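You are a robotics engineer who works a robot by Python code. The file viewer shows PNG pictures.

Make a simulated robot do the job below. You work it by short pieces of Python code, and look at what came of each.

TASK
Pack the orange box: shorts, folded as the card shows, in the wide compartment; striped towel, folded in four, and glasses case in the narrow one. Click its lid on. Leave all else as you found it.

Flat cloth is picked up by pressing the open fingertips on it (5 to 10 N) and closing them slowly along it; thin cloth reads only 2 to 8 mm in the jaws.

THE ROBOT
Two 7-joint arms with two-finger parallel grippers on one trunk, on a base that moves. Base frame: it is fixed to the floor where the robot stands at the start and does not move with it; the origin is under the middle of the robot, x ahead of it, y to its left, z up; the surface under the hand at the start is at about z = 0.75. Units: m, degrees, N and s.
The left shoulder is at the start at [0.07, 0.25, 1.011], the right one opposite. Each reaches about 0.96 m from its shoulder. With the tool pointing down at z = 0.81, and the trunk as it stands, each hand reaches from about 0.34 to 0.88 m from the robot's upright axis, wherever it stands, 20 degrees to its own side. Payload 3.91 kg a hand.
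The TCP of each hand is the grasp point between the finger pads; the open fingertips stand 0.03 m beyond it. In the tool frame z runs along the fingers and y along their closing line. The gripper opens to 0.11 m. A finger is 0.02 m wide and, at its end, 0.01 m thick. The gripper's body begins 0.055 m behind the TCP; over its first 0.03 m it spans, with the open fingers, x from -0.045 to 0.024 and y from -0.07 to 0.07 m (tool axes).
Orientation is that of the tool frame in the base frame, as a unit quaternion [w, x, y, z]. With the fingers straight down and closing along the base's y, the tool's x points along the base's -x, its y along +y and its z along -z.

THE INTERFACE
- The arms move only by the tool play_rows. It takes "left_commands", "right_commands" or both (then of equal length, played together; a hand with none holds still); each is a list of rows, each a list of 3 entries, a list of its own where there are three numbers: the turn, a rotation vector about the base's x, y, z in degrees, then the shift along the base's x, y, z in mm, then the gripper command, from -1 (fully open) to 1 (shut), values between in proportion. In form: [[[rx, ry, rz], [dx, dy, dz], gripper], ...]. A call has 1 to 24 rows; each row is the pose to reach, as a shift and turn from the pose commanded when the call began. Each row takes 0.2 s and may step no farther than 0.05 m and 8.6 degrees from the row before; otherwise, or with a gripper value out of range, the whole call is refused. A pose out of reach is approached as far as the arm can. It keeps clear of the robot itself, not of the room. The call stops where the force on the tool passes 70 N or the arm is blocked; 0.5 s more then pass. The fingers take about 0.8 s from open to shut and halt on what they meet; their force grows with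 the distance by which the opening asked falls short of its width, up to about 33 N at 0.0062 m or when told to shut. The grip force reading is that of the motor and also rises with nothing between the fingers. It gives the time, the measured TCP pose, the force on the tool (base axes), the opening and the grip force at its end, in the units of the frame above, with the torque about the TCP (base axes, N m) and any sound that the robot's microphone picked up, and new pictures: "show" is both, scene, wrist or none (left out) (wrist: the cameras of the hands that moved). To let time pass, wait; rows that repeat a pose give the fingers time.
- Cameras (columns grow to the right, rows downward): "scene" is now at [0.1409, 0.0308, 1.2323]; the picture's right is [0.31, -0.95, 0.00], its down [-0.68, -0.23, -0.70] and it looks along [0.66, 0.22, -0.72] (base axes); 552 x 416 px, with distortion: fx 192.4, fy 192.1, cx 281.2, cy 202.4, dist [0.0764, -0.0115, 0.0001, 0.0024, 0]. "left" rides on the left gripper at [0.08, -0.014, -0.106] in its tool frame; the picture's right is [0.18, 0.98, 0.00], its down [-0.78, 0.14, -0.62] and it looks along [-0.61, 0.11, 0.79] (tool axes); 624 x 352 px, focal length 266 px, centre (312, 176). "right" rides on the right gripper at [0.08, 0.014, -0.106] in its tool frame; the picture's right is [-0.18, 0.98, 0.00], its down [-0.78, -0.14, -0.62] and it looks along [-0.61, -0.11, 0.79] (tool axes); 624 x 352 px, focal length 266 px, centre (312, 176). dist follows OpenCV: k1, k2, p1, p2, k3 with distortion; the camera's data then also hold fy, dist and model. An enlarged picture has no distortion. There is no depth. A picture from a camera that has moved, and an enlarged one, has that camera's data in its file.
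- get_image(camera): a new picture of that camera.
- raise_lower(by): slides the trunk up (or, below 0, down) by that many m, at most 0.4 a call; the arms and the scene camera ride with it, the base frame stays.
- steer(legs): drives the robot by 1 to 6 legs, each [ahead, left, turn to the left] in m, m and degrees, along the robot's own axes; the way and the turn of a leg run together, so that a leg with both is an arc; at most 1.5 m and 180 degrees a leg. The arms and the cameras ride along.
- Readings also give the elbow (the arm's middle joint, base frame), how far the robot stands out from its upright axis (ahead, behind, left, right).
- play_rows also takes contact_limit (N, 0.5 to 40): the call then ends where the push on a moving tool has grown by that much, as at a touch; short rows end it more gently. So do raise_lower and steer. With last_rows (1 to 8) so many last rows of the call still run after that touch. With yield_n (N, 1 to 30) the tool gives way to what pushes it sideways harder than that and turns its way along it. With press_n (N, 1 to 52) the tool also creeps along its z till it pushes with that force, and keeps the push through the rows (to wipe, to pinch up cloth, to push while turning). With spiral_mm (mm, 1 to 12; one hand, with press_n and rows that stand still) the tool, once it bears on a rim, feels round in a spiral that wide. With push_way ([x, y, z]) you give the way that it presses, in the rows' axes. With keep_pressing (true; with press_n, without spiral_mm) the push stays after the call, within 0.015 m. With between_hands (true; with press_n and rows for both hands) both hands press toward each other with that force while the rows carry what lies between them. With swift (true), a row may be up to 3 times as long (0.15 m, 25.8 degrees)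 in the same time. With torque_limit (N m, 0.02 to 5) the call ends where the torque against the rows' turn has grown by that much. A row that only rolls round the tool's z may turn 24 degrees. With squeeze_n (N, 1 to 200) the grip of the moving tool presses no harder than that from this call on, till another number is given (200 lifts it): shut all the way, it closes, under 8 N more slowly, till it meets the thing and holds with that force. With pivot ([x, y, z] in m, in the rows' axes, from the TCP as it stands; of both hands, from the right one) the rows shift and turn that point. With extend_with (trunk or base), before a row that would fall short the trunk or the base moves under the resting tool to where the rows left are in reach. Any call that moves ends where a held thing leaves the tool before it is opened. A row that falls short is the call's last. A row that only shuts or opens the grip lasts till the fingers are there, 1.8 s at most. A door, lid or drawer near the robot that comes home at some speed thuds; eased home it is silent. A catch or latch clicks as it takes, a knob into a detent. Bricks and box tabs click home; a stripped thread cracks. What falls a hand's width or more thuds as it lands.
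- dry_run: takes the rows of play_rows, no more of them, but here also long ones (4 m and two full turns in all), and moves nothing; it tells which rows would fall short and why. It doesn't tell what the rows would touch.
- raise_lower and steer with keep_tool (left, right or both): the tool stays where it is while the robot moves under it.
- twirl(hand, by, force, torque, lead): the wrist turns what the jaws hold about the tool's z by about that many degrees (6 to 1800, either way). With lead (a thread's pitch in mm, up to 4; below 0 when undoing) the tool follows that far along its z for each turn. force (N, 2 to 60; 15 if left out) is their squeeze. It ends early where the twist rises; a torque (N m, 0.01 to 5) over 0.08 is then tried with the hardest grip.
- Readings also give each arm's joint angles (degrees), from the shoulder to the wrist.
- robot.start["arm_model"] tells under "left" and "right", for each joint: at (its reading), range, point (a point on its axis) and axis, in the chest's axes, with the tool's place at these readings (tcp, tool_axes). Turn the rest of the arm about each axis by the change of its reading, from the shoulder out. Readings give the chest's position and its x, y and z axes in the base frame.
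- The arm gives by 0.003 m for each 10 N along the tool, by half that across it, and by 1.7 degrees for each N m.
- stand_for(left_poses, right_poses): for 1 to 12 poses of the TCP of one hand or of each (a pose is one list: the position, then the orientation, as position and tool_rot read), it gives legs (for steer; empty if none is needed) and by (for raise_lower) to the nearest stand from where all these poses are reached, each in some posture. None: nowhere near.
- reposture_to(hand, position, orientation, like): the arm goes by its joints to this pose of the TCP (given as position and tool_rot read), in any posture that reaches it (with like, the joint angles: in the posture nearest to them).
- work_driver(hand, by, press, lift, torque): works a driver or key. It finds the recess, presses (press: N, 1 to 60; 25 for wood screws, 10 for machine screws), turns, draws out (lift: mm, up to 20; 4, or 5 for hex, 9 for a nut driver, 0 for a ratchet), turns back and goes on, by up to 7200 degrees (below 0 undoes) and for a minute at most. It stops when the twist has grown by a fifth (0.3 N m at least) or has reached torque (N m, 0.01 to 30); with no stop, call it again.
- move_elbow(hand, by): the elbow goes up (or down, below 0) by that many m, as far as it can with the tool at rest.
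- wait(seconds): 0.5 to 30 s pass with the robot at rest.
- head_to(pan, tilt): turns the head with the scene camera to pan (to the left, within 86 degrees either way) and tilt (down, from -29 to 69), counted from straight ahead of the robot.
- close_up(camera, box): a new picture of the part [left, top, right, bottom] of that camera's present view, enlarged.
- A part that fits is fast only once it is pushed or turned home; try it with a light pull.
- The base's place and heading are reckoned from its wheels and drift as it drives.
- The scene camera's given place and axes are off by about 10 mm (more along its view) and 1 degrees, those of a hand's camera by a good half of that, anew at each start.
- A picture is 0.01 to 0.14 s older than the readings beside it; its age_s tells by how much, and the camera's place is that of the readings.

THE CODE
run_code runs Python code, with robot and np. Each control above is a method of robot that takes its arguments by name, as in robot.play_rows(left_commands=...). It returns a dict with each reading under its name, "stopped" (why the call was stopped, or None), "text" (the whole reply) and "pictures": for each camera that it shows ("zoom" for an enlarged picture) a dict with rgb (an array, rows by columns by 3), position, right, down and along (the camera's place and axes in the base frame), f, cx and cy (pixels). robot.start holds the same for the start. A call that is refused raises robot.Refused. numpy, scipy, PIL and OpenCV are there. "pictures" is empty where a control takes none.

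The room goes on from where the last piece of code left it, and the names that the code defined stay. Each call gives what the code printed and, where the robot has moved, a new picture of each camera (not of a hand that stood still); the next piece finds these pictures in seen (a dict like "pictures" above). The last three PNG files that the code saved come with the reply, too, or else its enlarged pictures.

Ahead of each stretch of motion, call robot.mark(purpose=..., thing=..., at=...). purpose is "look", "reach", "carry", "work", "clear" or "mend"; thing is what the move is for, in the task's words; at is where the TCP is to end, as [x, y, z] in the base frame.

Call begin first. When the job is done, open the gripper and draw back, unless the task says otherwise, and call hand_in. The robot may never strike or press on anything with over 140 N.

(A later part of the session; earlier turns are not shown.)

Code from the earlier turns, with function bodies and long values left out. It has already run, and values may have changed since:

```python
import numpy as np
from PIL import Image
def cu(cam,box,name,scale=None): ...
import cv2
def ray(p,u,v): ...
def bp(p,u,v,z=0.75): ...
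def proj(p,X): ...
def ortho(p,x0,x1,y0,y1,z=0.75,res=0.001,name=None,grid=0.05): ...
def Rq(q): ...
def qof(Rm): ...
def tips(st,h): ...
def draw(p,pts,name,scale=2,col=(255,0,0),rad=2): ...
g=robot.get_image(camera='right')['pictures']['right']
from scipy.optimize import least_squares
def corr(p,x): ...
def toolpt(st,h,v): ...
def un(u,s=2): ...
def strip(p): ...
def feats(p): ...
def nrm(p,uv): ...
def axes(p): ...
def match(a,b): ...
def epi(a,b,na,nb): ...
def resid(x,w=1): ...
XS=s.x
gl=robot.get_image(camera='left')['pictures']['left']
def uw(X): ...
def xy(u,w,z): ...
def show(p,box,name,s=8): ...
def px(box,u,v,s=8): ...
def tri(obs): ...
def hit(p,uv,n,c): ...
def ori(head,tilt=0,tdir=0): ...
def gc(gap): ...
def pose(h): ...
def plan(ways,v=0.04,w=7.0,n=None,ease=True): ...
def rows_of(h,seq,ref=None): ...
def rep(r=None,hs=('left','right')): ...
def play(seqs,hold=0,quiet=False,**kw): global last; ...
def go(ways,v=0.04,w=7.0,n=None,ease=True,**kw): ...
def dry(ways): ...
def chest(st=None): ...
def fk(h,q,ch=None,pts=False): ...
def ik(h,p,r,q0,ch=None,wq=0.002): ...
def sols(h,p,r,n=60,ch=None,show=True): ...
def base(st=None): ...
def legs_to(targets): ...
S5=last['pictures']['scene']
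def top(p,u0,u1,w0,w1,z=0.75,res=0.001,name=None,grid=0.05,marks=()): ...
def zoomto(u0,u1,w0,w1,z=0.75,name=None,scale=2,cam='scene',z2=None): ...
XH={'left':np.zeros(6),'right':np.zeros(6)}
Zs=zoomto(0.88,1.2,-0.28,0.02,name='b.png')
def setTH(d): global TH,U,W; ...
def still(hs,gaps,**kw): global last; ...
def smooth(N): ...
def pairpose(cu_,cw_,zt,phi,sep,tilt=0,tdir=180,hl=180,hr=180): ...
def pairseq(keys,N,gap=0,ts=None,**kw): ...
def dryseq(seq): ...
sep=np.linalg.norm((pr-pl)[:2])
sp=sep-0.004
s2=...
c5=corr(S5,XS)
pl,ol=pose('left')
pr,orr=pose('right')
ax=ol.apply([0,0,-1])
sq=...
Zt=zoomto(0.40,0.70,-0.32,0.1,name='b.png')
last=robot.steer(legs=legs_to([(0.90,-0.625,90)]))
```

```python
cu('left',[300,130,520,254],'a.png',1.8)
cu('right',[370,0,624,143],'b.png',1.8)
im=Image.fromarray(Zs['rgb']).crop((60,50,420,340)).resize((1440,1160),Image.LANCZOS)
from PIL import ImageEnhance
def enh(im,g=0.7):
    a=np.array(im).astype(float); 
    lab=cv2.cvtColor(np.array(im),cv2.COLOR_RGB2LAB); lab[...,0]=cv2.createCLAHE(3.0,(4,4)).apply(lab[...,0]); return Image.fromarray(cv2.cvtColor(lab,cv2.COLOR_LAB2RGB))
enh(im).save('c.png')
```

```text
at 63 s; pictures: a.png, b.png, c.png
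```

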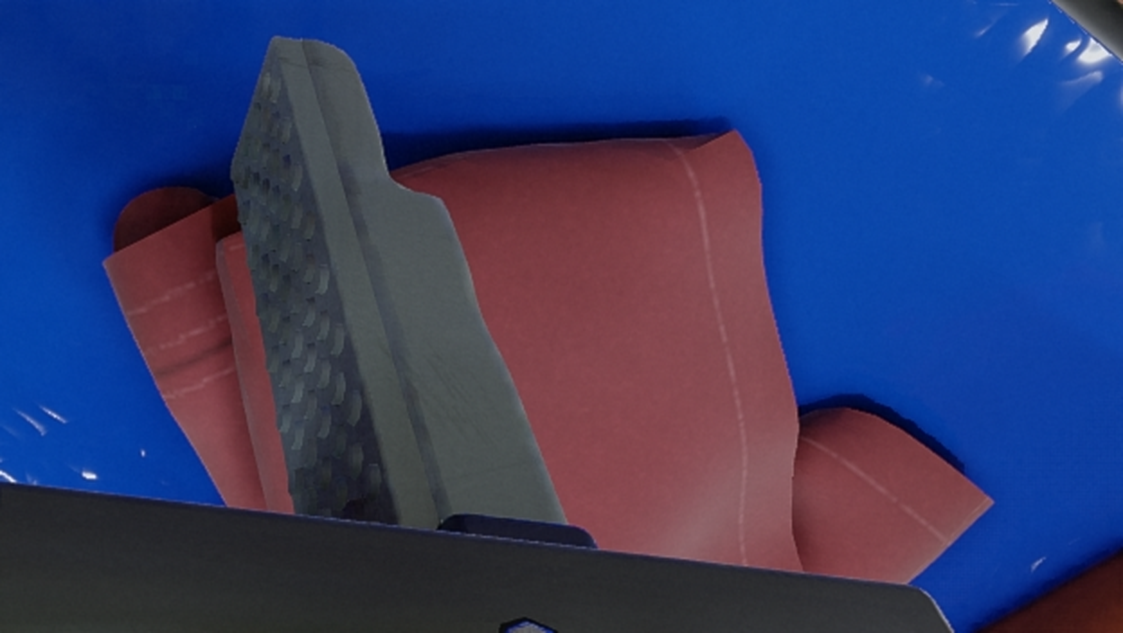

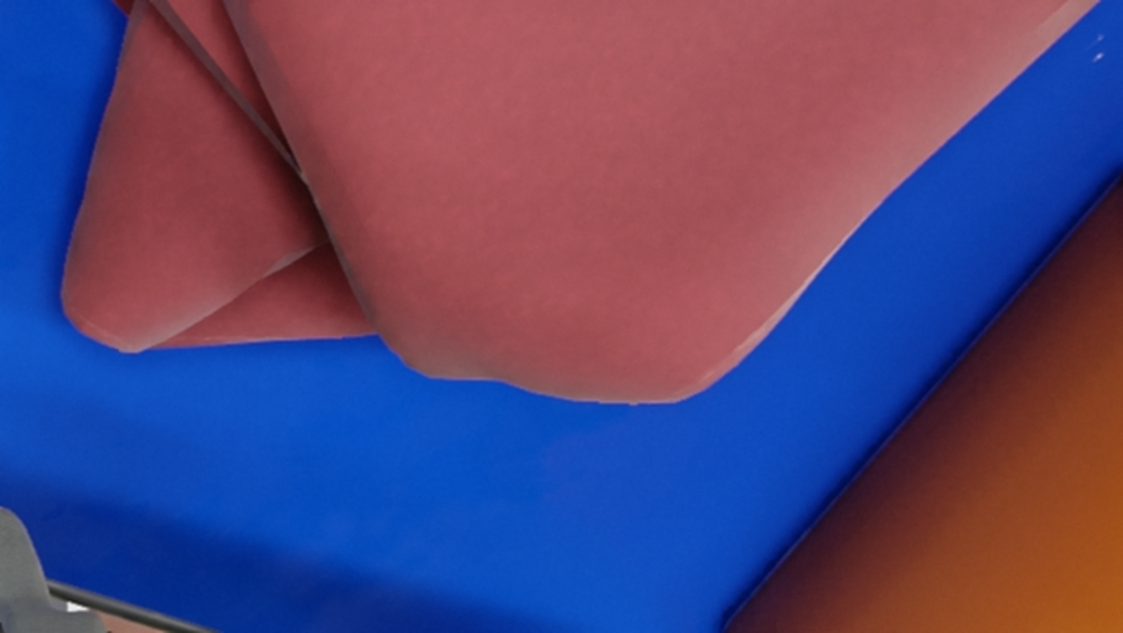

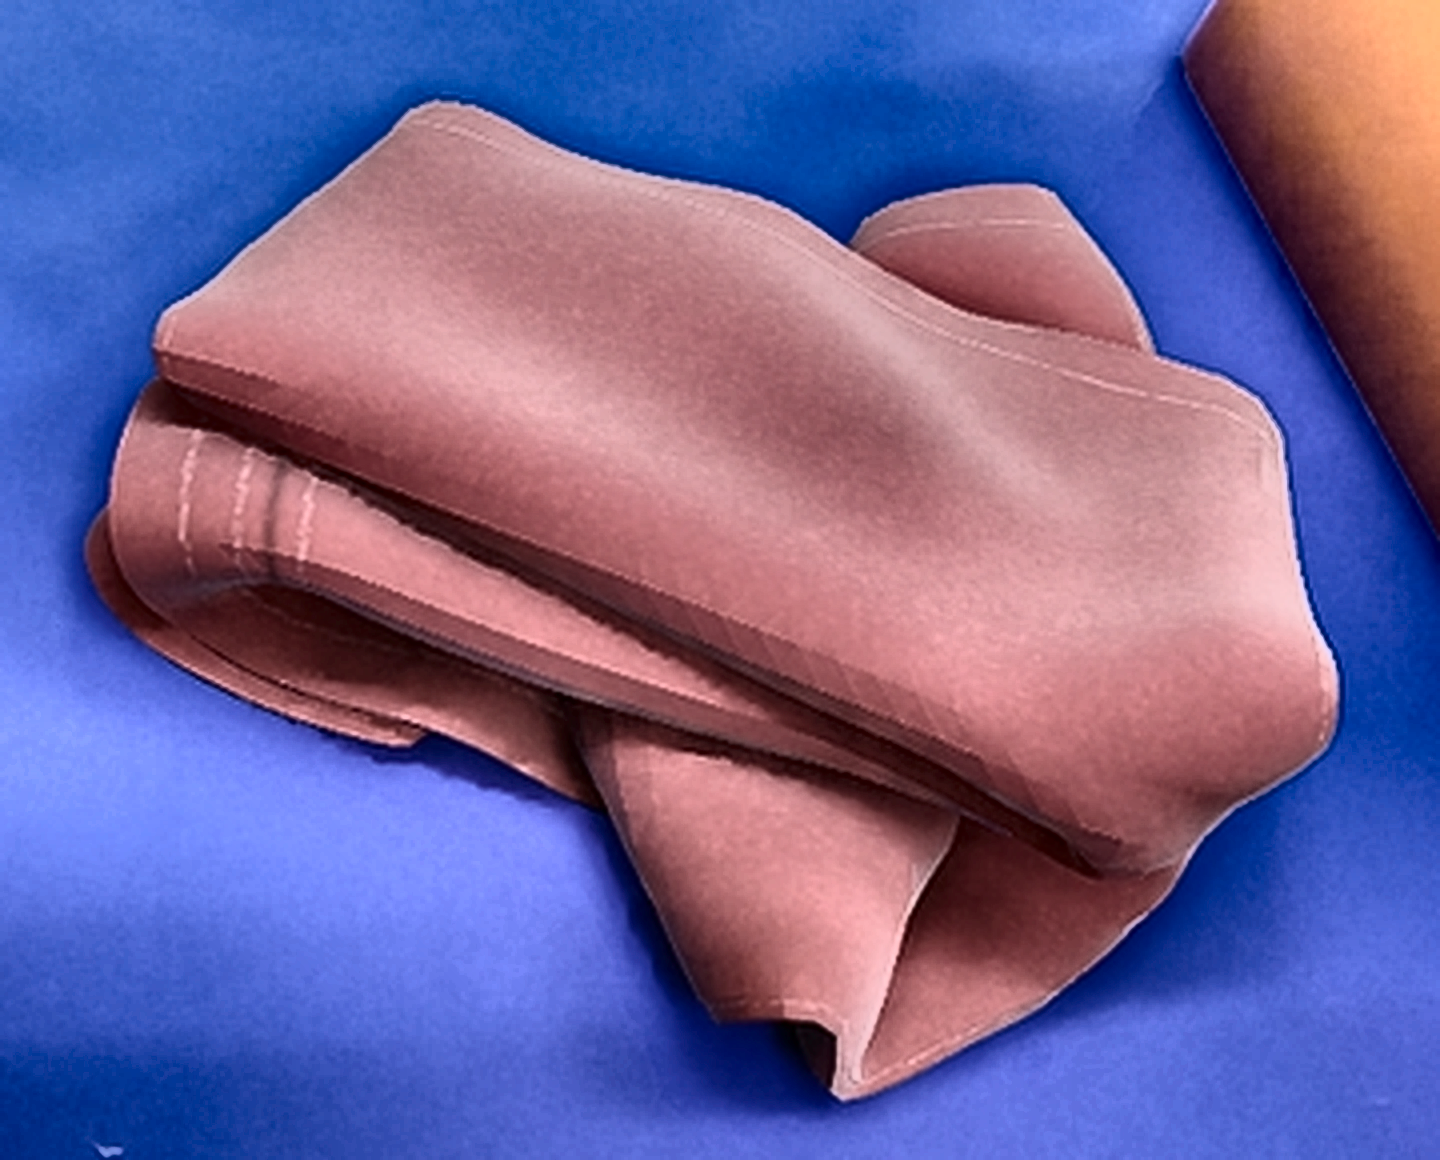

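```python
robot.mark(purpose='reach',thing='shorts',at=xy(0.93,-0.11,0.81).tolist())
ways={'left':[(xy(0.88,-0.08,0.93),ori(160),0.05),(xy(0.90,-0.15,0.89),ori(215),0.05)],'right':[(xy(1.09,-0.19,0.97),ori(75),0.05),(xy(1.2,-0.08,0.99),ori(25),0.05)]}
dry(ways)
go(ways)
ZL=cu('left',[160,0,500,230],'a.png',2); ZR=cu('right',[160,0,500,230],'b.png',2)
Zs2=zoomto(0.88,1.2,-0.28,0.02,name='c.png')
```

```text
every row is in reach
t 66.6 stopped None base [1.014, -0.4092, 103.2] chest z 1.2087
  left uwz [ 0.8994 -0.15    0.8904] xhead 214.9 z [-0.  0. -1.] F [0.5 0.3 0.2] gap 0.0503 gf 0.1 q [72.4, 19.7, -89.8, 106.7, 72.1, -89.3, 31.7] elb [ 0.53 -0.2   1.09]
  right uwz [ 1.1995 -0.0795  0.9903] xhead 25.3 z [-0. -0. -1.] F [0.2 0.3 0.3] gap 0.0503 gf 0.0 q [83.1, 58.2, -85.3, 109.7, -93.7, 90.1, 116.4] elb [ 1.48 -0.33  1.18]
  > left joints allow a turn about the tool's z of: [200.0, -150.0]
  > right joints allow a turn about the tool's z of: [50.0, -280.0]
at 67 s; pictures: scene, right, left, a.png, b.png, c.png
```

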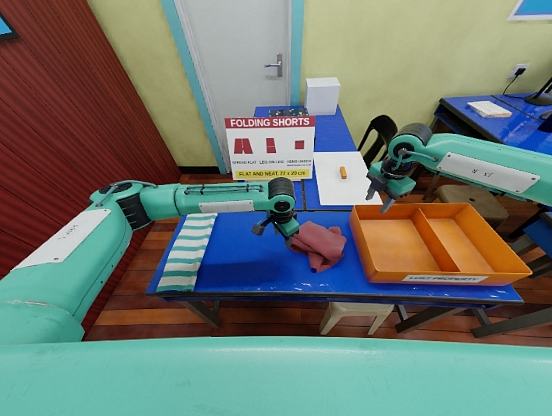

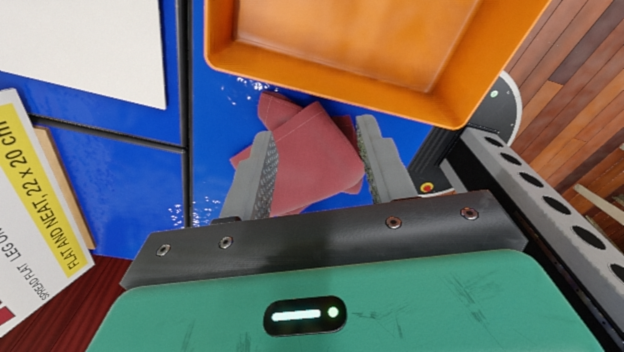

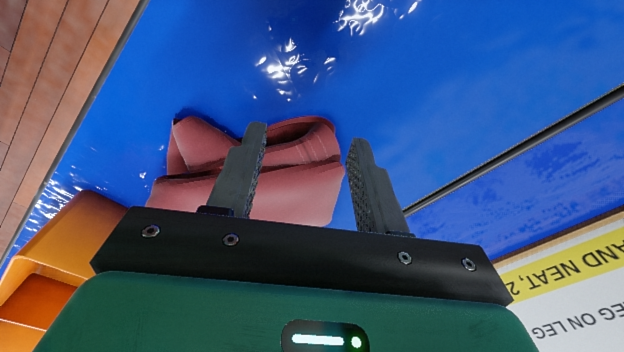

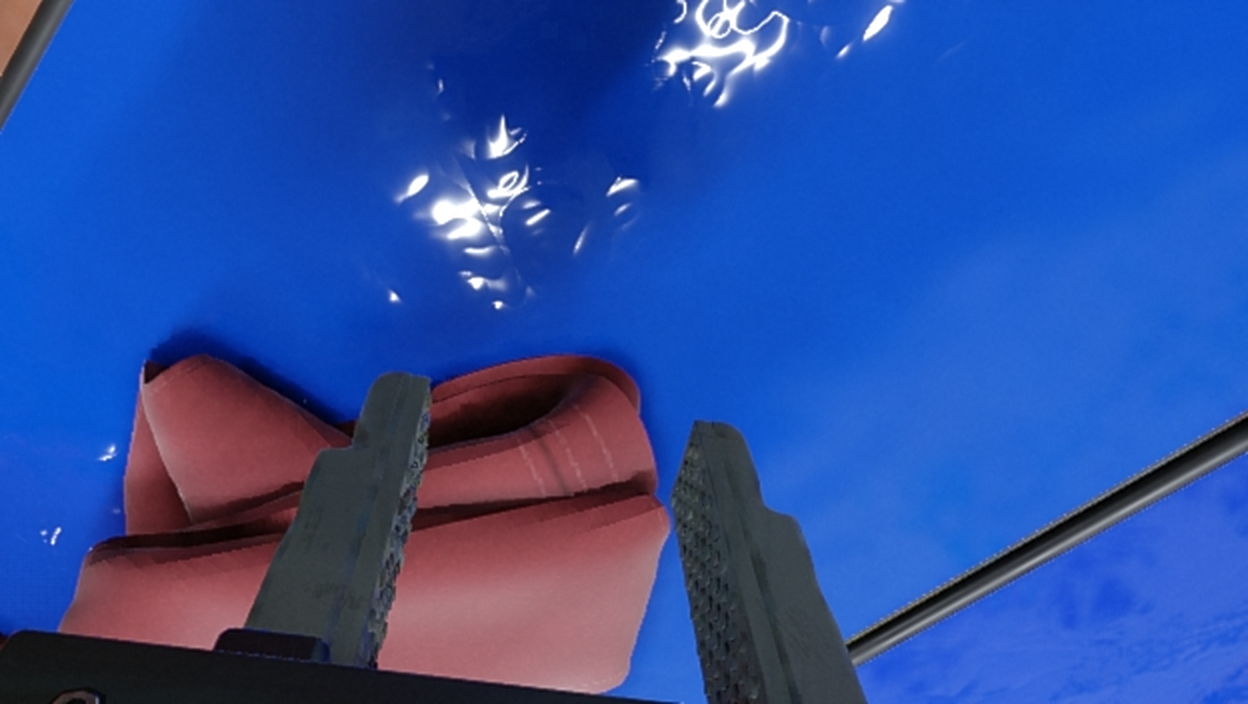

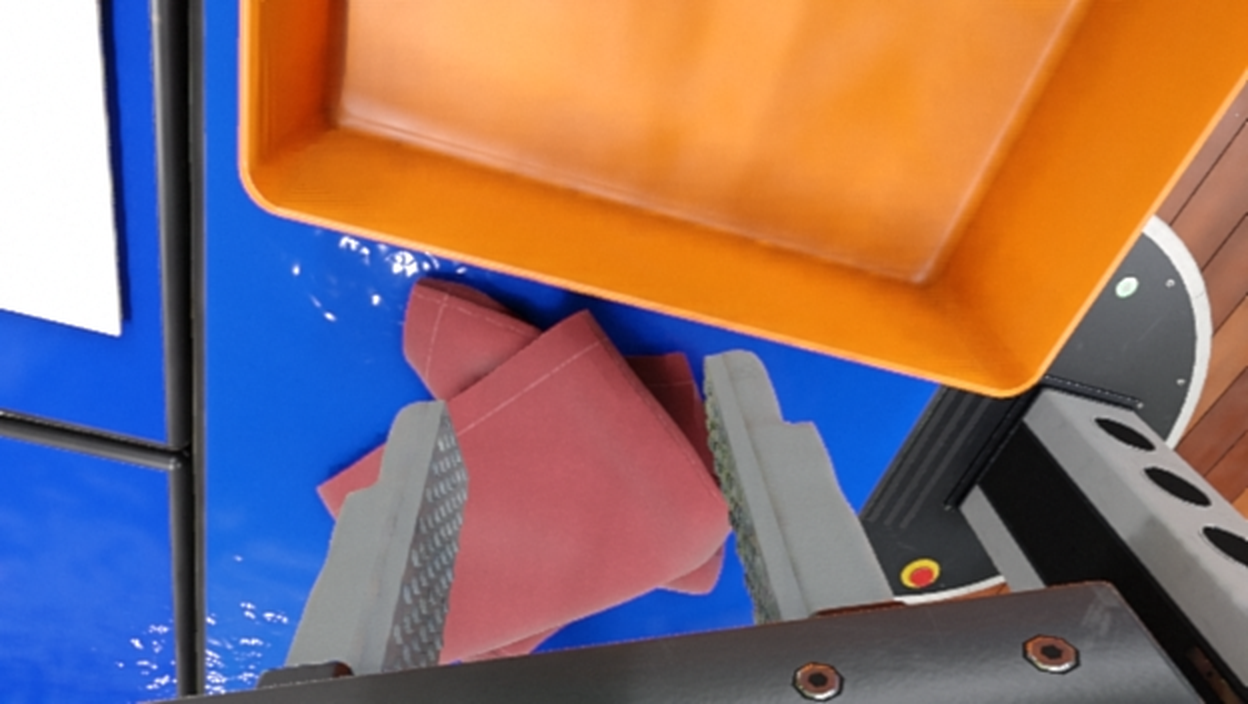

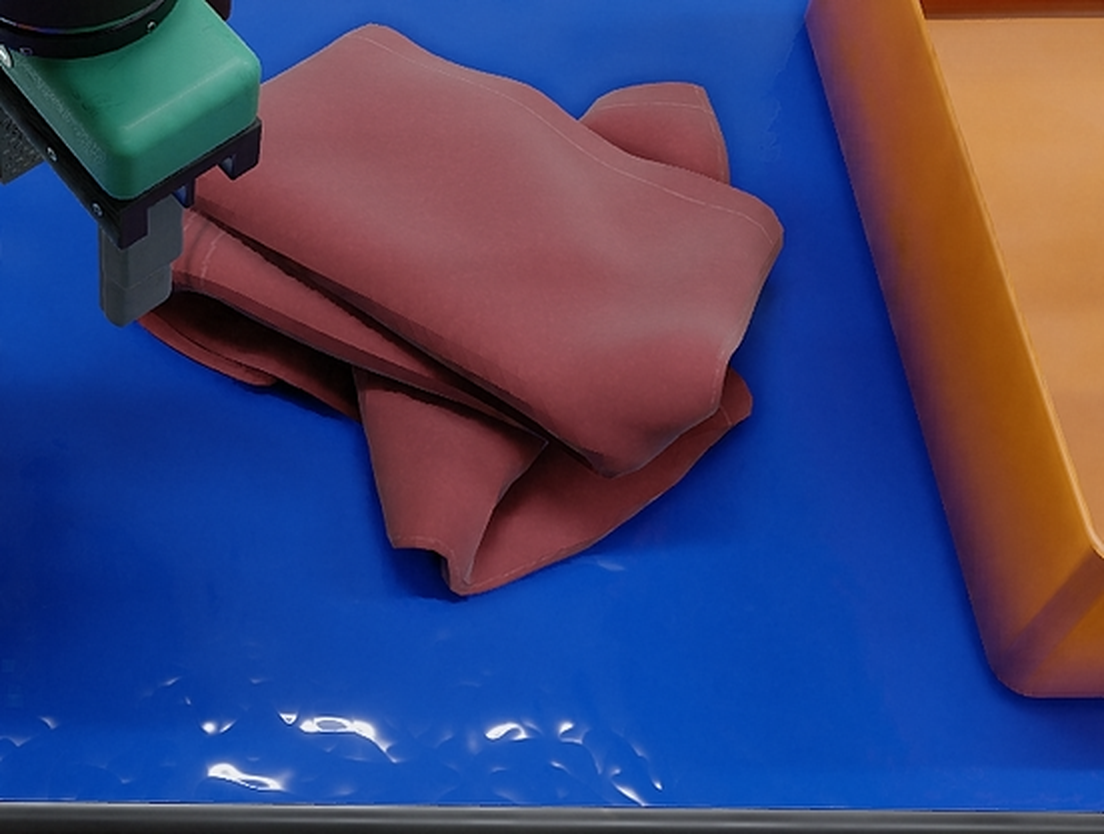

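```python
ZL2=cu('left',[250,100,354,180],'a.png',2); enh(Image.open('a.png')).save('a.png')
Zs3=cu('scene',[280,228,334,270],'b.png',2); enh(Image.open('b.png')).save('b.png')
top(Zs2,0.85,1.2,-0.28,0.04,z=0.77,res=0.0004,name='c.png')
top(Zs2,0.85,1.2,-0.28,0.04,z=0.77,res=0.0004,name='c.png')
S7=robot.get_image(camera='scene')['pictures']['scene']
```

```text
at 67 s; pictures: a.png, b.png, c.png
```

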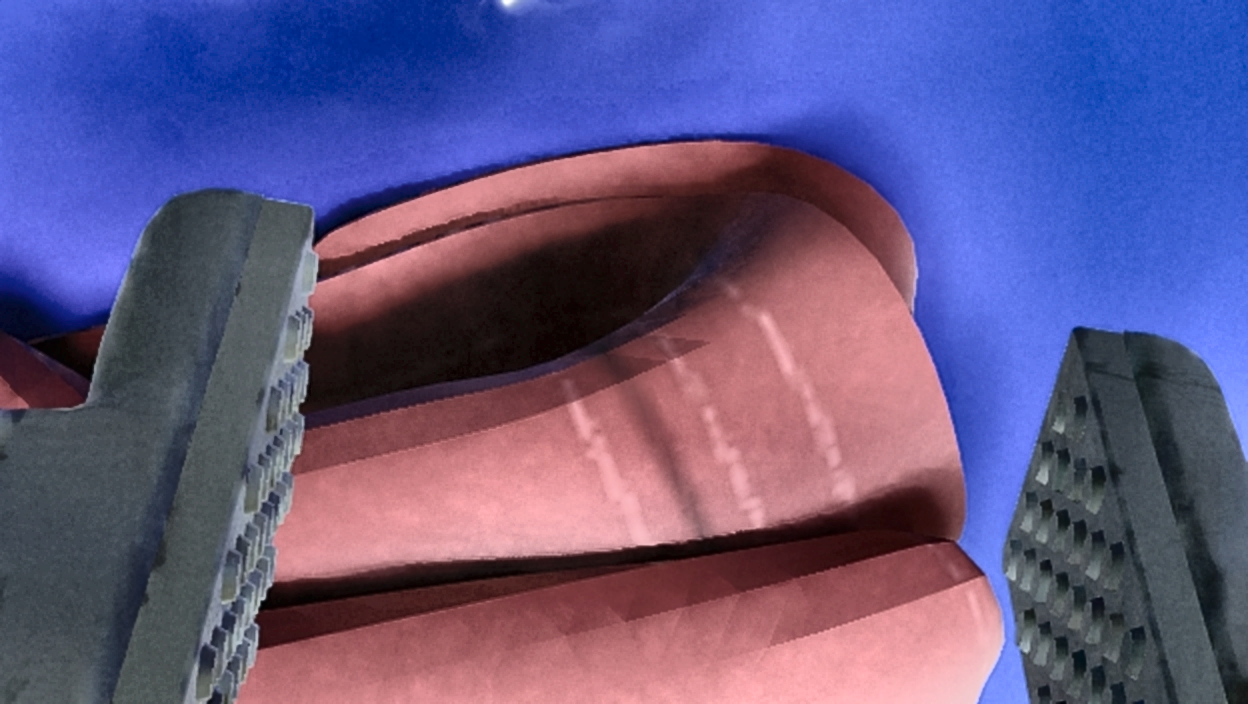

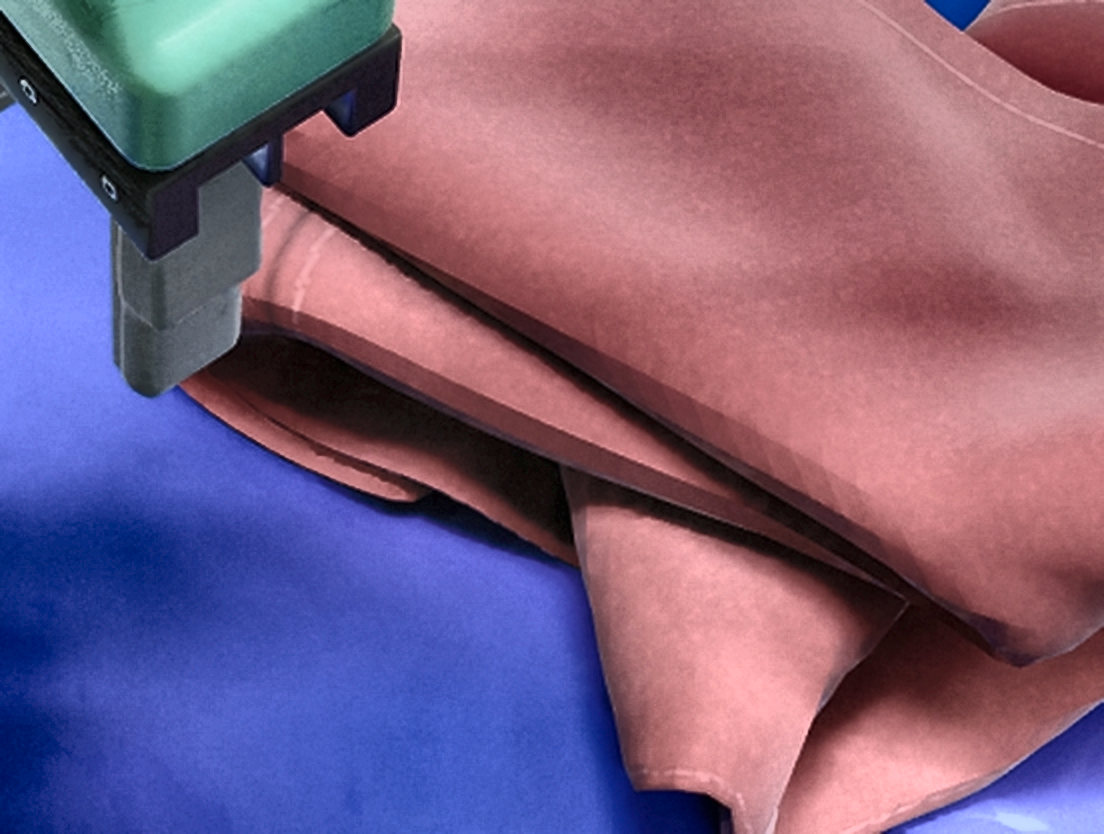

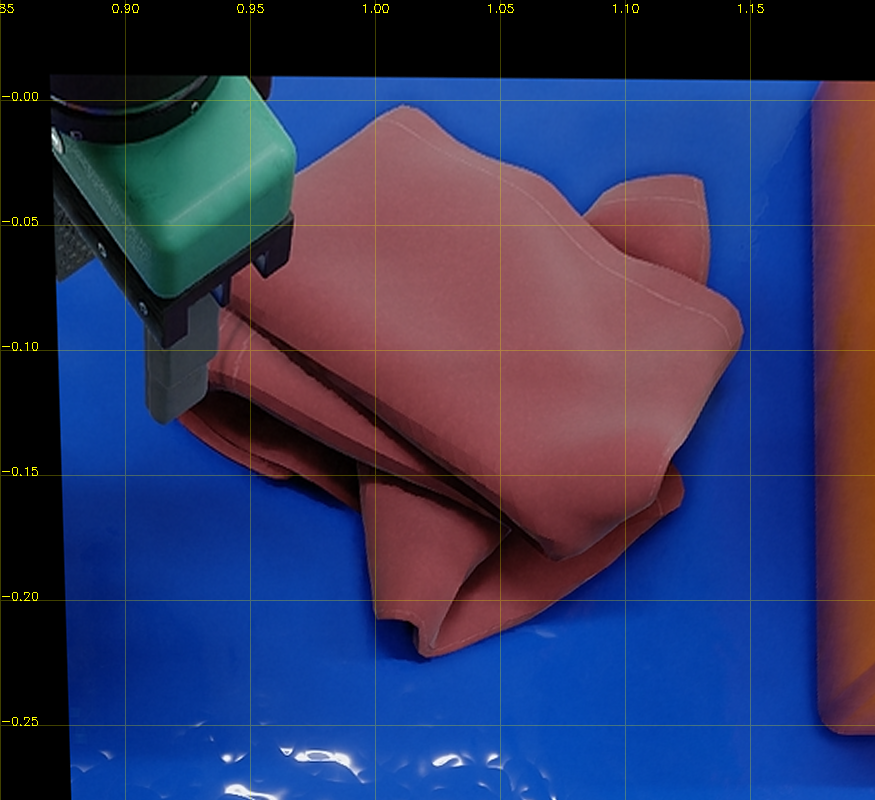

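```python
st0=robot.start
for h,p,mid in (('right',g,(636.5,273.5)),('left',gl,(610.5,283.5))):
    tp=[toolpt(st0,h,[0,s*.055,.03]) for s in (-1,1)]
    def f(x): return np.r_[x[:3]/0.004,x[3:]/0.009,(proj(corr(p,x),tp).mean(0)-un(mid))/0.5]
    XH[h]=least_squares(f,np.zeros(6)).x; print(h,XH[h])
cl=corr(ZL2,XH['left']); cs=corr(Zs3,XS)
def tri2(obs):
    X=tri(obs); e=[np.linalg.norm(np.cross(X-p['position'],ray(p,*uv))) for p,uv in obs]; return uw(X).round(4),np.round(e,4)
print('stitch3 low',tri2([(cl,un((568,383))),(cs,un((297,315)))]))
print('stitch3 high',tri2([(cl,un((642,538))),(cs,un((335,228)))]))
print('triangle meets bottom edge',tri2([(cl,un((30,340))),(cs,un((578,565)))]))
for nm,pt in (('outer a',(320,245)),('outer b',(720,142)),('outer c',(915,270)),('inner',(760,195))): print(nm,uw(bp(cl,*un(pt),0.753)),uw(bp(cl,*un(pt),0.765)))
for nm,pt in (('edge',(930,350)),('edge2',(965,500)),('flap corner',(950,545)),('stitch1',(760,312)),('stitch1b',(845,495))): print(nm,uw(bp(cl,*un(pt),0.775)),uw(bp(cl,*un(pt),0.79)))
print('outer end',uw(bp(cs,*un((410,500)),0.753)))
top(corr(ZL,XH['left']),0.85,1.1,-0.24,0.01,z=0.78,res=0.0003,name='a.png',grid=0.025)
```

```text
right [-0.0008  0.0029  0.0005 -0.0024 -0.0008 -0.    ]
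left [ 0.0018 -0.0008 -0.      0.0006  0.0016  0.0002]
stitch3 low (array([ 0.9422, -0.1244,  0.7861]), array([0.0027, 0.0027]))
stitch3 high (array([ 0.9505, -0.1052,  0.786 ]), array([0.0025, 0.0025]))
triangle meets bottom edge (array([ 0.9939, -0.1627,  0.761 ]), array([0.0026, 0.0026]))
outer a [ 0.963  -0.1472  0.753 ] [ 0.957  -0.1501  0.765 ]
outer b [ 0.9213 -0.1238  0.753 ] [ 0.9174 -0.1279  0.765 ]
outer c [ 0.9165 -0.0964  0.753 ] [ 0.9128 -0.1019  0.765 ]
inner [ 0.9227 -0.116   0.753 ] [ 0.9186 -0.1205  0.765 ]
edge [ 0.915 -0.098  0.775] [ 0.91   -0.1054  0.79  ]
edge2 [ 0.9252 -0.0805  0.775 ] [ 0.9195 -0.0891  0.79  ]
flap corner [ 0.9305 -0.077   0.775 ] [ 0.9244 -0.0859  0.79  ]
stitch1 [ 0.9248 -0.1143  0.775 ] [ 0.9192 -0.1206  0.79  ]
stitch1b [ 0.9344 -0.0906  0.775 ] [ 0.928  -0.0985  0.79  ]
outer end [ 0.965  -0.1426  0.753 ]
at 67 s; pictures: a.png
```

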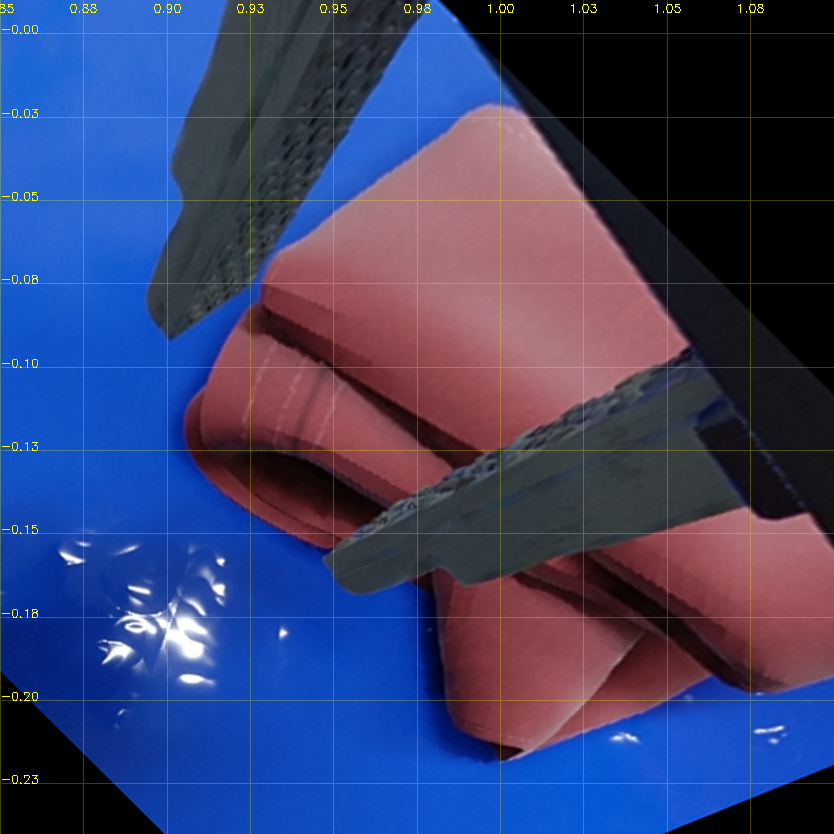

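```python
G=xy(0.925,-0.110,0.80); OG=ori(245)
robot.mark(purpose='reach',thing='shorts',at=xy(0.925,-0.110,0.787).tolist())
go({'left':[(G+[0,0,.045],OG,0.05),(G,OG,0.05)]},v=0.025,contact_limit=None) if False else go({'left':[(G+[0,0,.045],OG,0.05),(G,OG,0.05)]},v=0.025)
still(('left',),[0.05]*6,press_n=6)
cu('left',[200,60,424,230],'a.png',2)
```

```text
t 68.6 stopped None base [1.014, -0.4092, 103.2] chest z 1.2087
  left uwz [ 0.9251 -0.1098  0.8   ] xhead 245.1 z [-0. -0. -1.] F [ 0.2 -0.   0.5] gap 0.0503 gf 0.6 q [64.5, 14.1, -90.6, 91.2, 64.9, -83.9, 53.3] elb [ 0.57 -0.21  1.04]
  > left joints allow a turn about the tool's z of: [230.0, -160.0]
t 70.3 stopped None base [1.014, -0.4092, 103.2] chest z 1.2087
  left uwz [ 0.9248 -0.1103  0.79  ] xhead 245.0 z [ 0. -0. -1.] F [0.1 0.6 2.2] gap 0.0503 gf 0.0 q [63.7, 14.0, -90.9, 90.5, 64.2, -83.1, 52.9] elb [ 0.57 -0.21  1.03]
  > left joints allow a turn about the tool's z of: [230.0, -160.0]
at 70 s; pictures: scene, left, a.png
```

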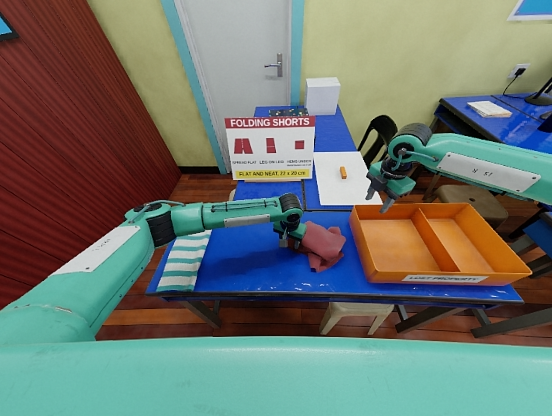

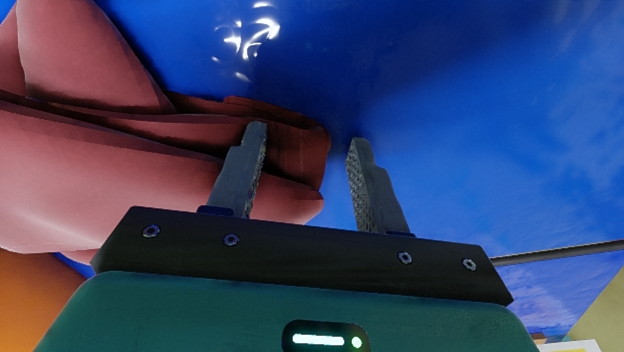

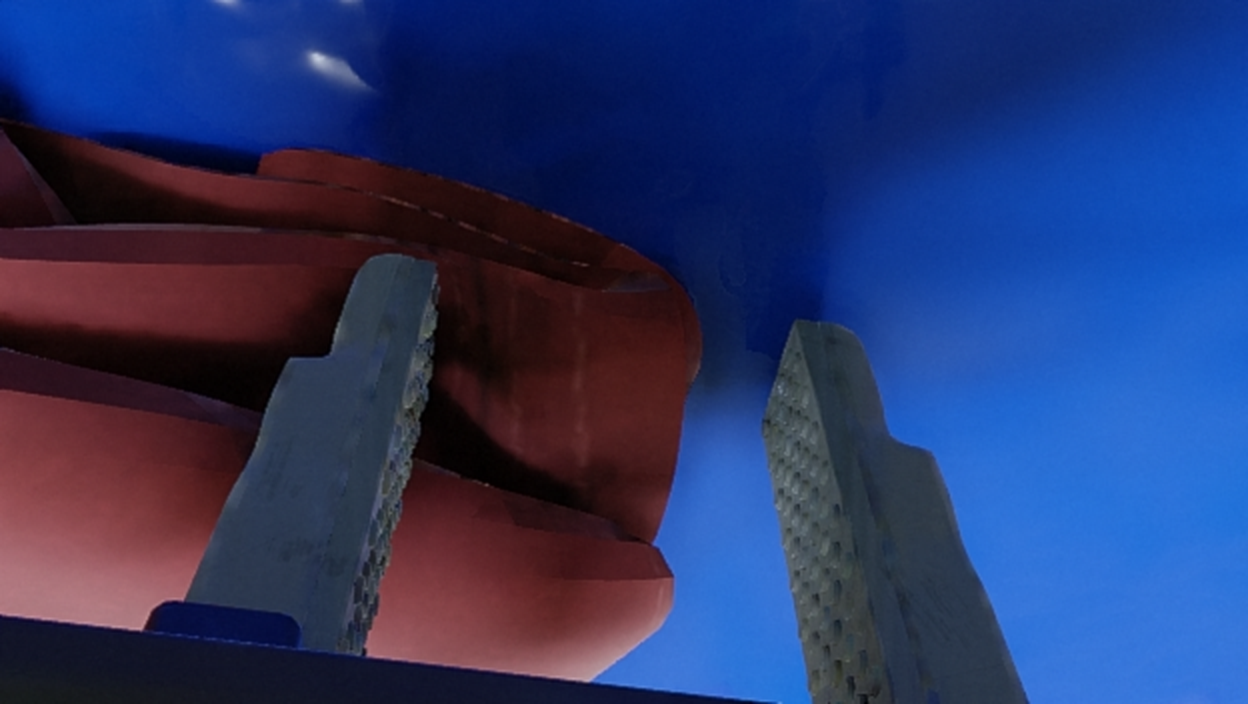

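```python
still(('left',),[0.05,0.05,0.05,0.03,0.012,0],press_n=6)
cu('left',[200,60,424,230],'a.png',2)
```

```text
t 72.8 stopped None base [1.014, -0.4092, 103.2] chest z 1.2089
  left uwz [ 0.925  -0.1105  0.7883] xhead 245.1 z [ 0.01 -0.   -1.  ] F [ 1.9 -1.2  7.2] gap 0.007 gf 22.2 q [63.4, 14.1, -90.7, 90.4, 64.0, -82.7, 52.7] elb [ 0.57 -0.21  1.03]
  > left joints allow a turn about the tool's z of: [230.0, -160.0]
at 73 s; pictures: scene, left, a.png
```

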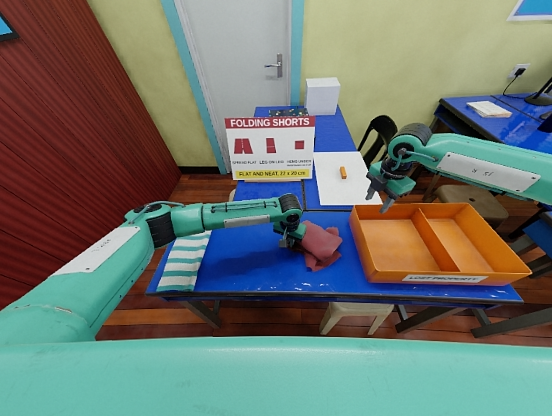

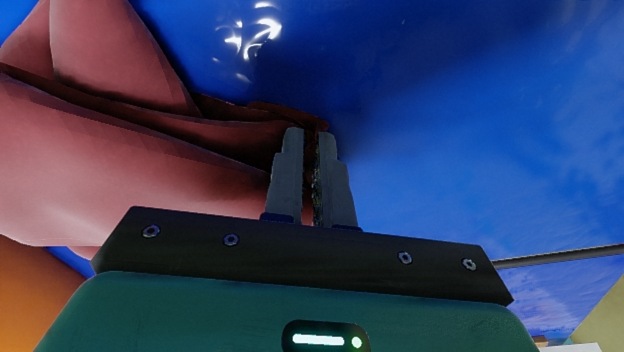

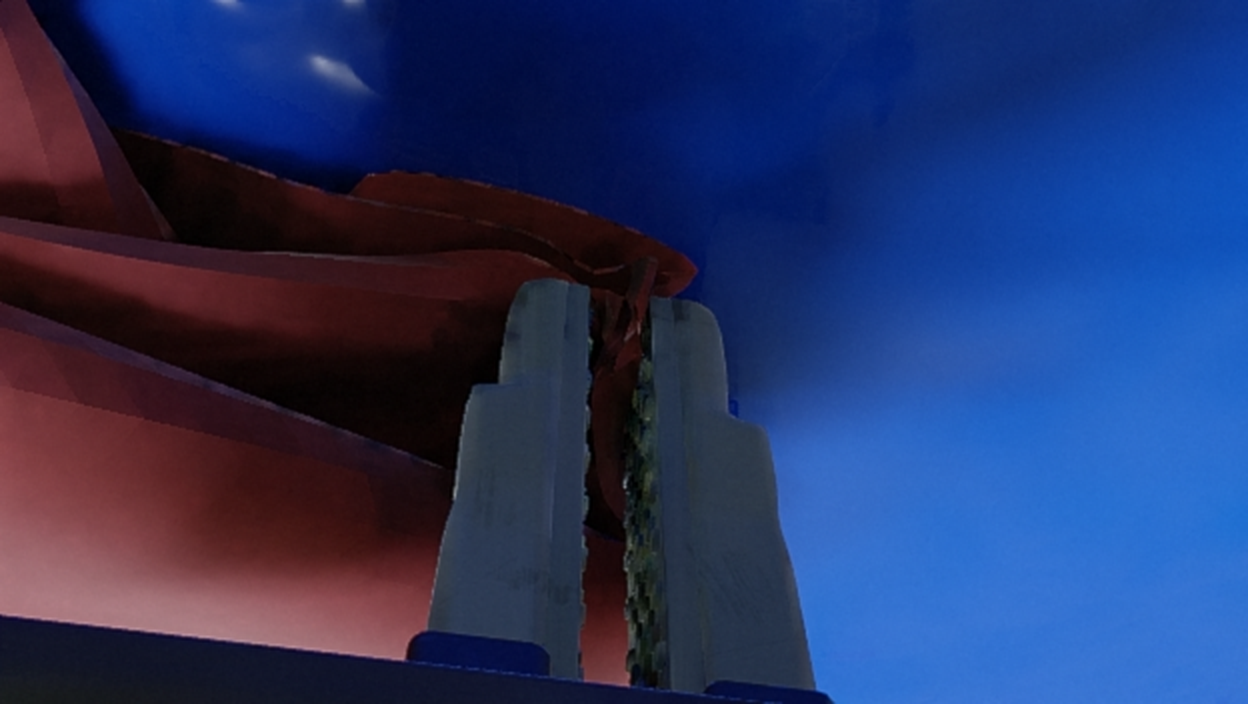

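```python
ways={'left':[(xy(0.93,-0.105,0.90),OG,0),(xy(0.90,-0.09,1.21),ori(245,25,20),0)]}
dry(ways)
robot.mark(purpose='work',thing='shorts',at=xy(0.90,-0.09,1.21).tolist())
go(ways,v=0.035)
cu('scene',[200,90,380,300],'a.png',2)
```

```text
every row is in reach
t 76.0 stopped None base [1.014, -0.4092, 103.2] chest z 1.2091
  left uwz [ 0.9006 -0.0892  1.2078] xhead 247.8 z [ 0.39  0.15 -0.91] F [-1.   0.6 -0.6] gap 0.0052 gf 33.2 q [87.1, 22.6, -59.2, 104.7, 89.6, -95.2, 55.7] elb [ 0.51 -0.19  1.2 ]
  > left joints allow a turn about the tool's z of: [220.0, -110.0]
at 77 s; pictures: scene, left, a.png
```

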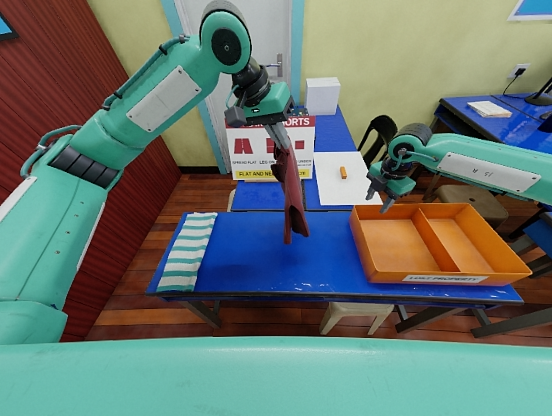

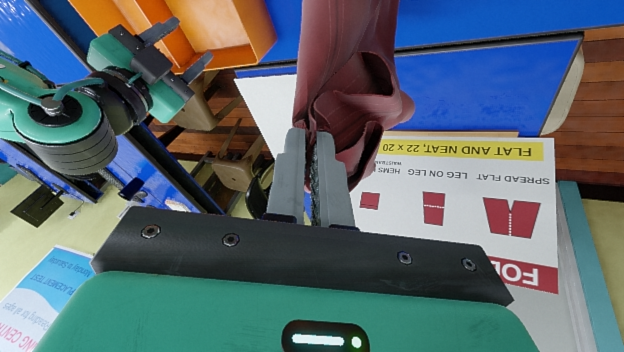

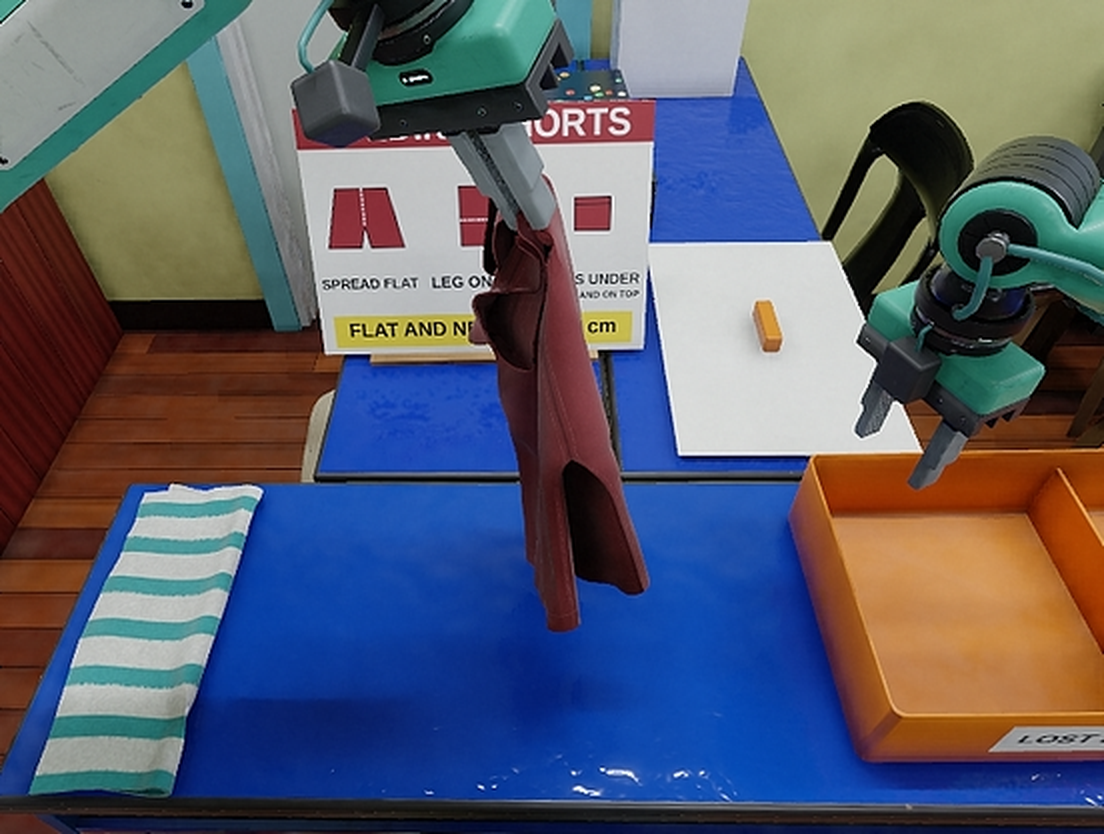

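```python
def cue(cam,box,name,s=2):
    p=cu(cam,box,name,s); enh(Image.open(name)).save(name); return corr(p,XS if cam=='scene' else XH[cam])
A1=cue('scene',[250,130,330,200],'a.png')
A2=cue('left',[250,10,450,210],'b.png')
A3=cue('scene',[255,175,335,255],'c.png')
```

```text
at 82 s; pictures: a.png, b.png, c.png
```

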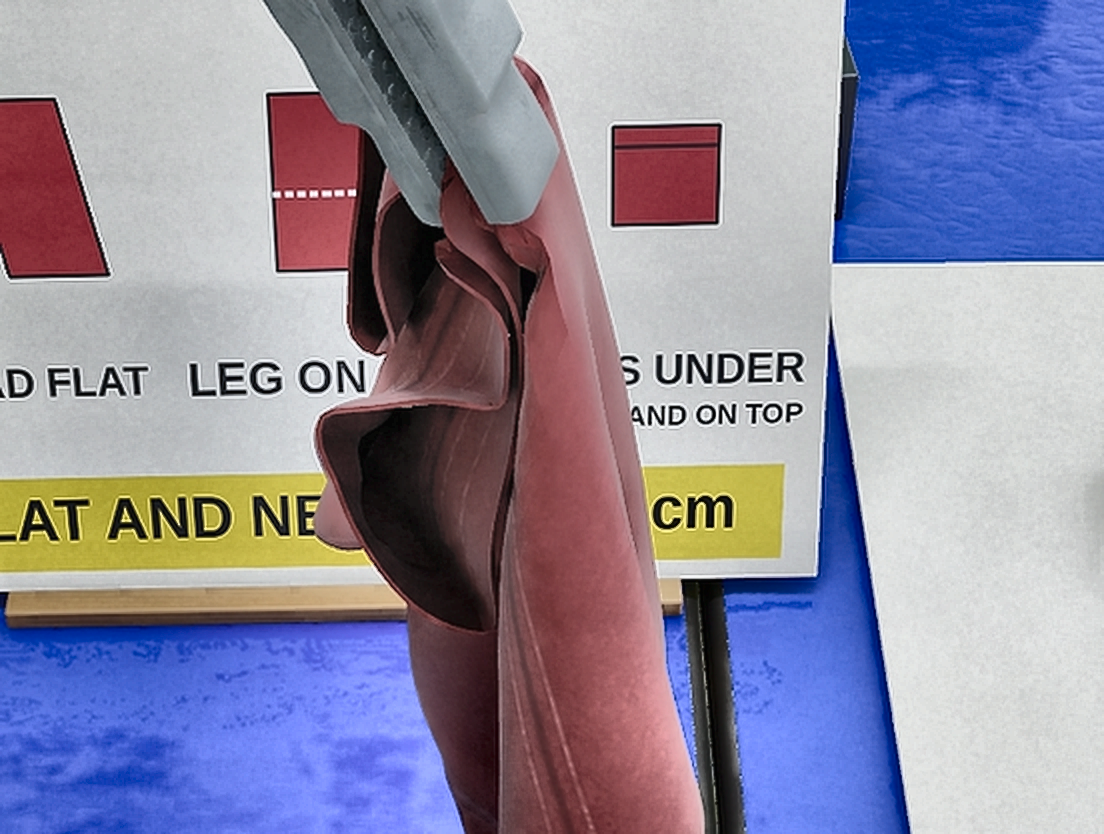

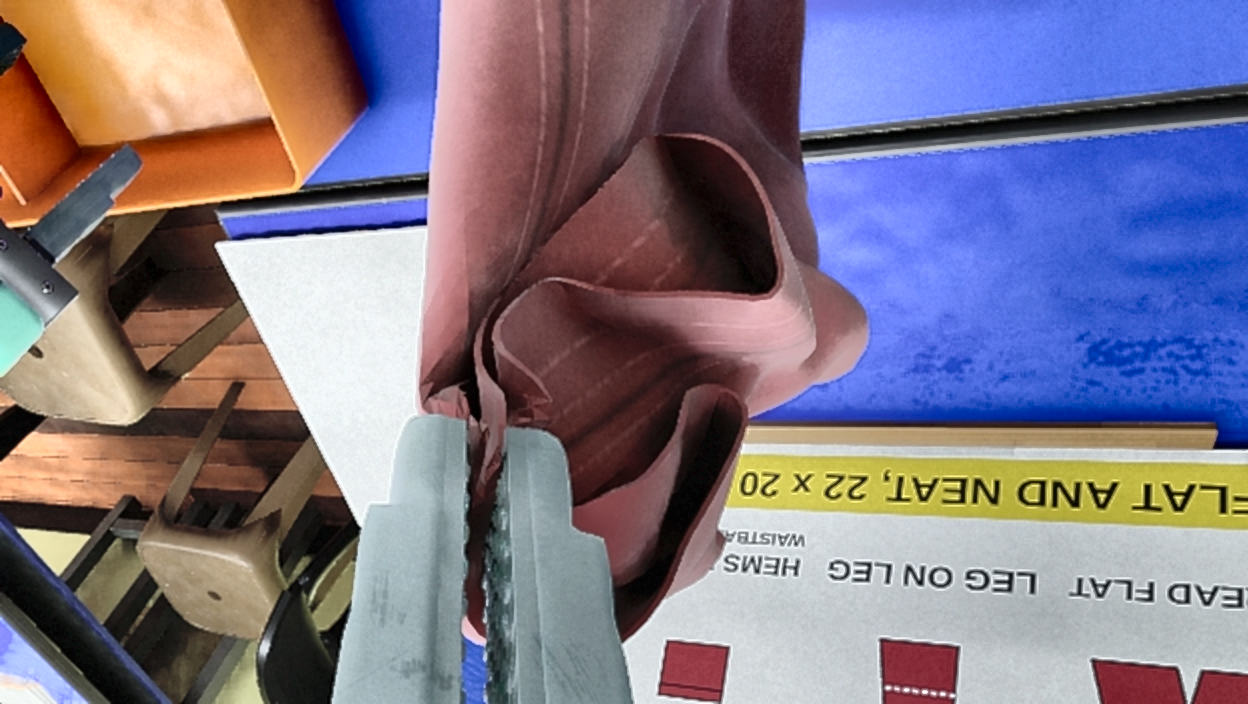

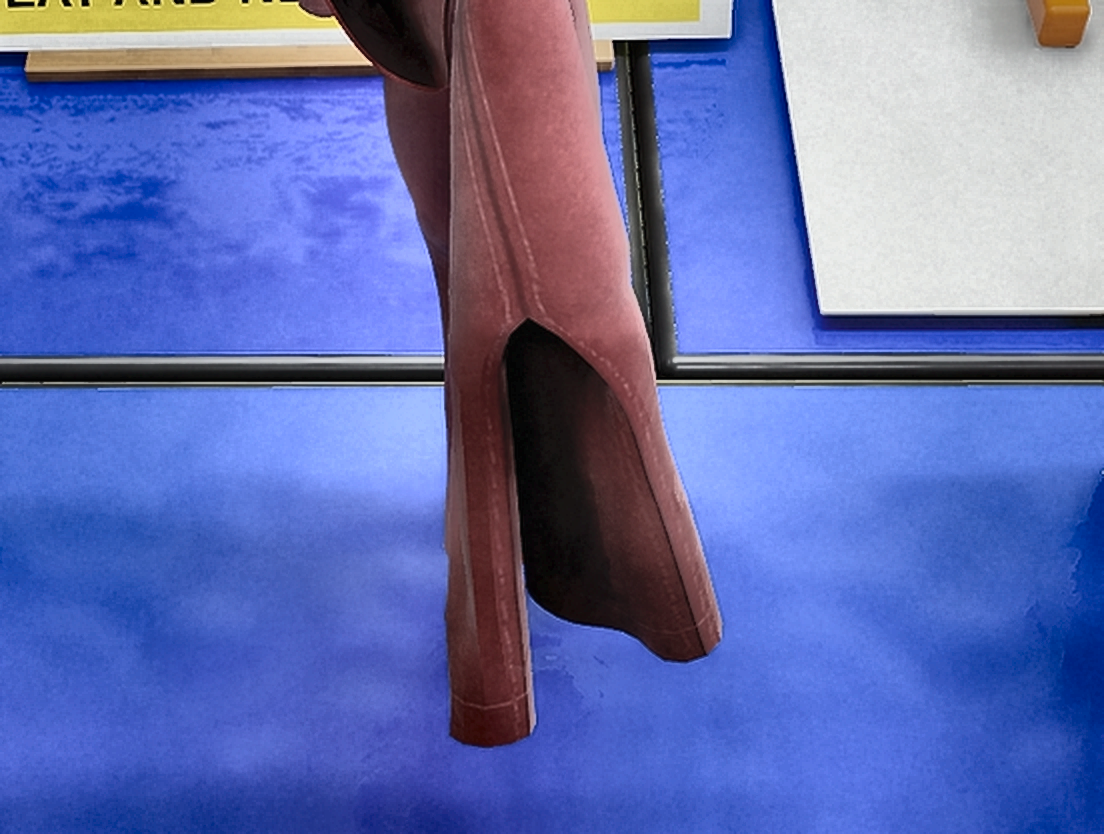

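```python
print('tips',uw(toolpt(last,'left',[0,0,.03])))
for nm,a,b in (('near corner',(490,630),(652,135)),('back fold',(320,420),(775,296)),('back fold2',(500,406),(548,280)),('far corner',(383,352),(722,390)),('bulge',(318,535),(865,335)),('front edge top',(520,330),(477,345))):
    print(nm,tri2([(A1,un(a)),(A2,un(b))]))
A4=cu('left',[270,0,430,90],'b.png',2)
g=robot.get_image(camera='right')['pictures']['right']; Image.fromarray(g['rgb']).save('a.png')
def epiline(pa,uv,pb,name,d0=0.1,d1=0.8,s=2):
    d=ray(pa,*uv); draw(pb,[pa['position']+d*t for t in np.arange(d0,d1,0.01)],name,s)
d=ray(A1,*un((490,630))); d2=ray(A1,*un((383,352)))
draw(A2,[A1['position']+dd*t for t in np.arange(0.35,0.7,0.01) for dd in (d,d2)],'c.png')
```

```text
tips [ 0.9123 -0.0848  1.1805]
near corner (array([ 0.9113, -0.0864,  1.0647]), array([0.0004, 0.0004]))
back fold (array([ 0.8744, -0.0772,  1.12  ]), array([0.0008, 0.0008]))
back fold2 (array([ 0.914 , -0.0916,  1.1335]), array([0.0001, 0.0001]))
far corner (array([ 0.8871, -0.0557,  1.122 ]), array([0.0001, 0.0001]))
bulge (array([ 0.8661, -0.004 ,  1.0275]), array([0.003, 0.003]))
front edge top (array([ 0.9189, -0.0941,  1.1557]), array([0.0013, 0.0013]))
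at 85 s; pictures: b.png, a.png, c.png
```

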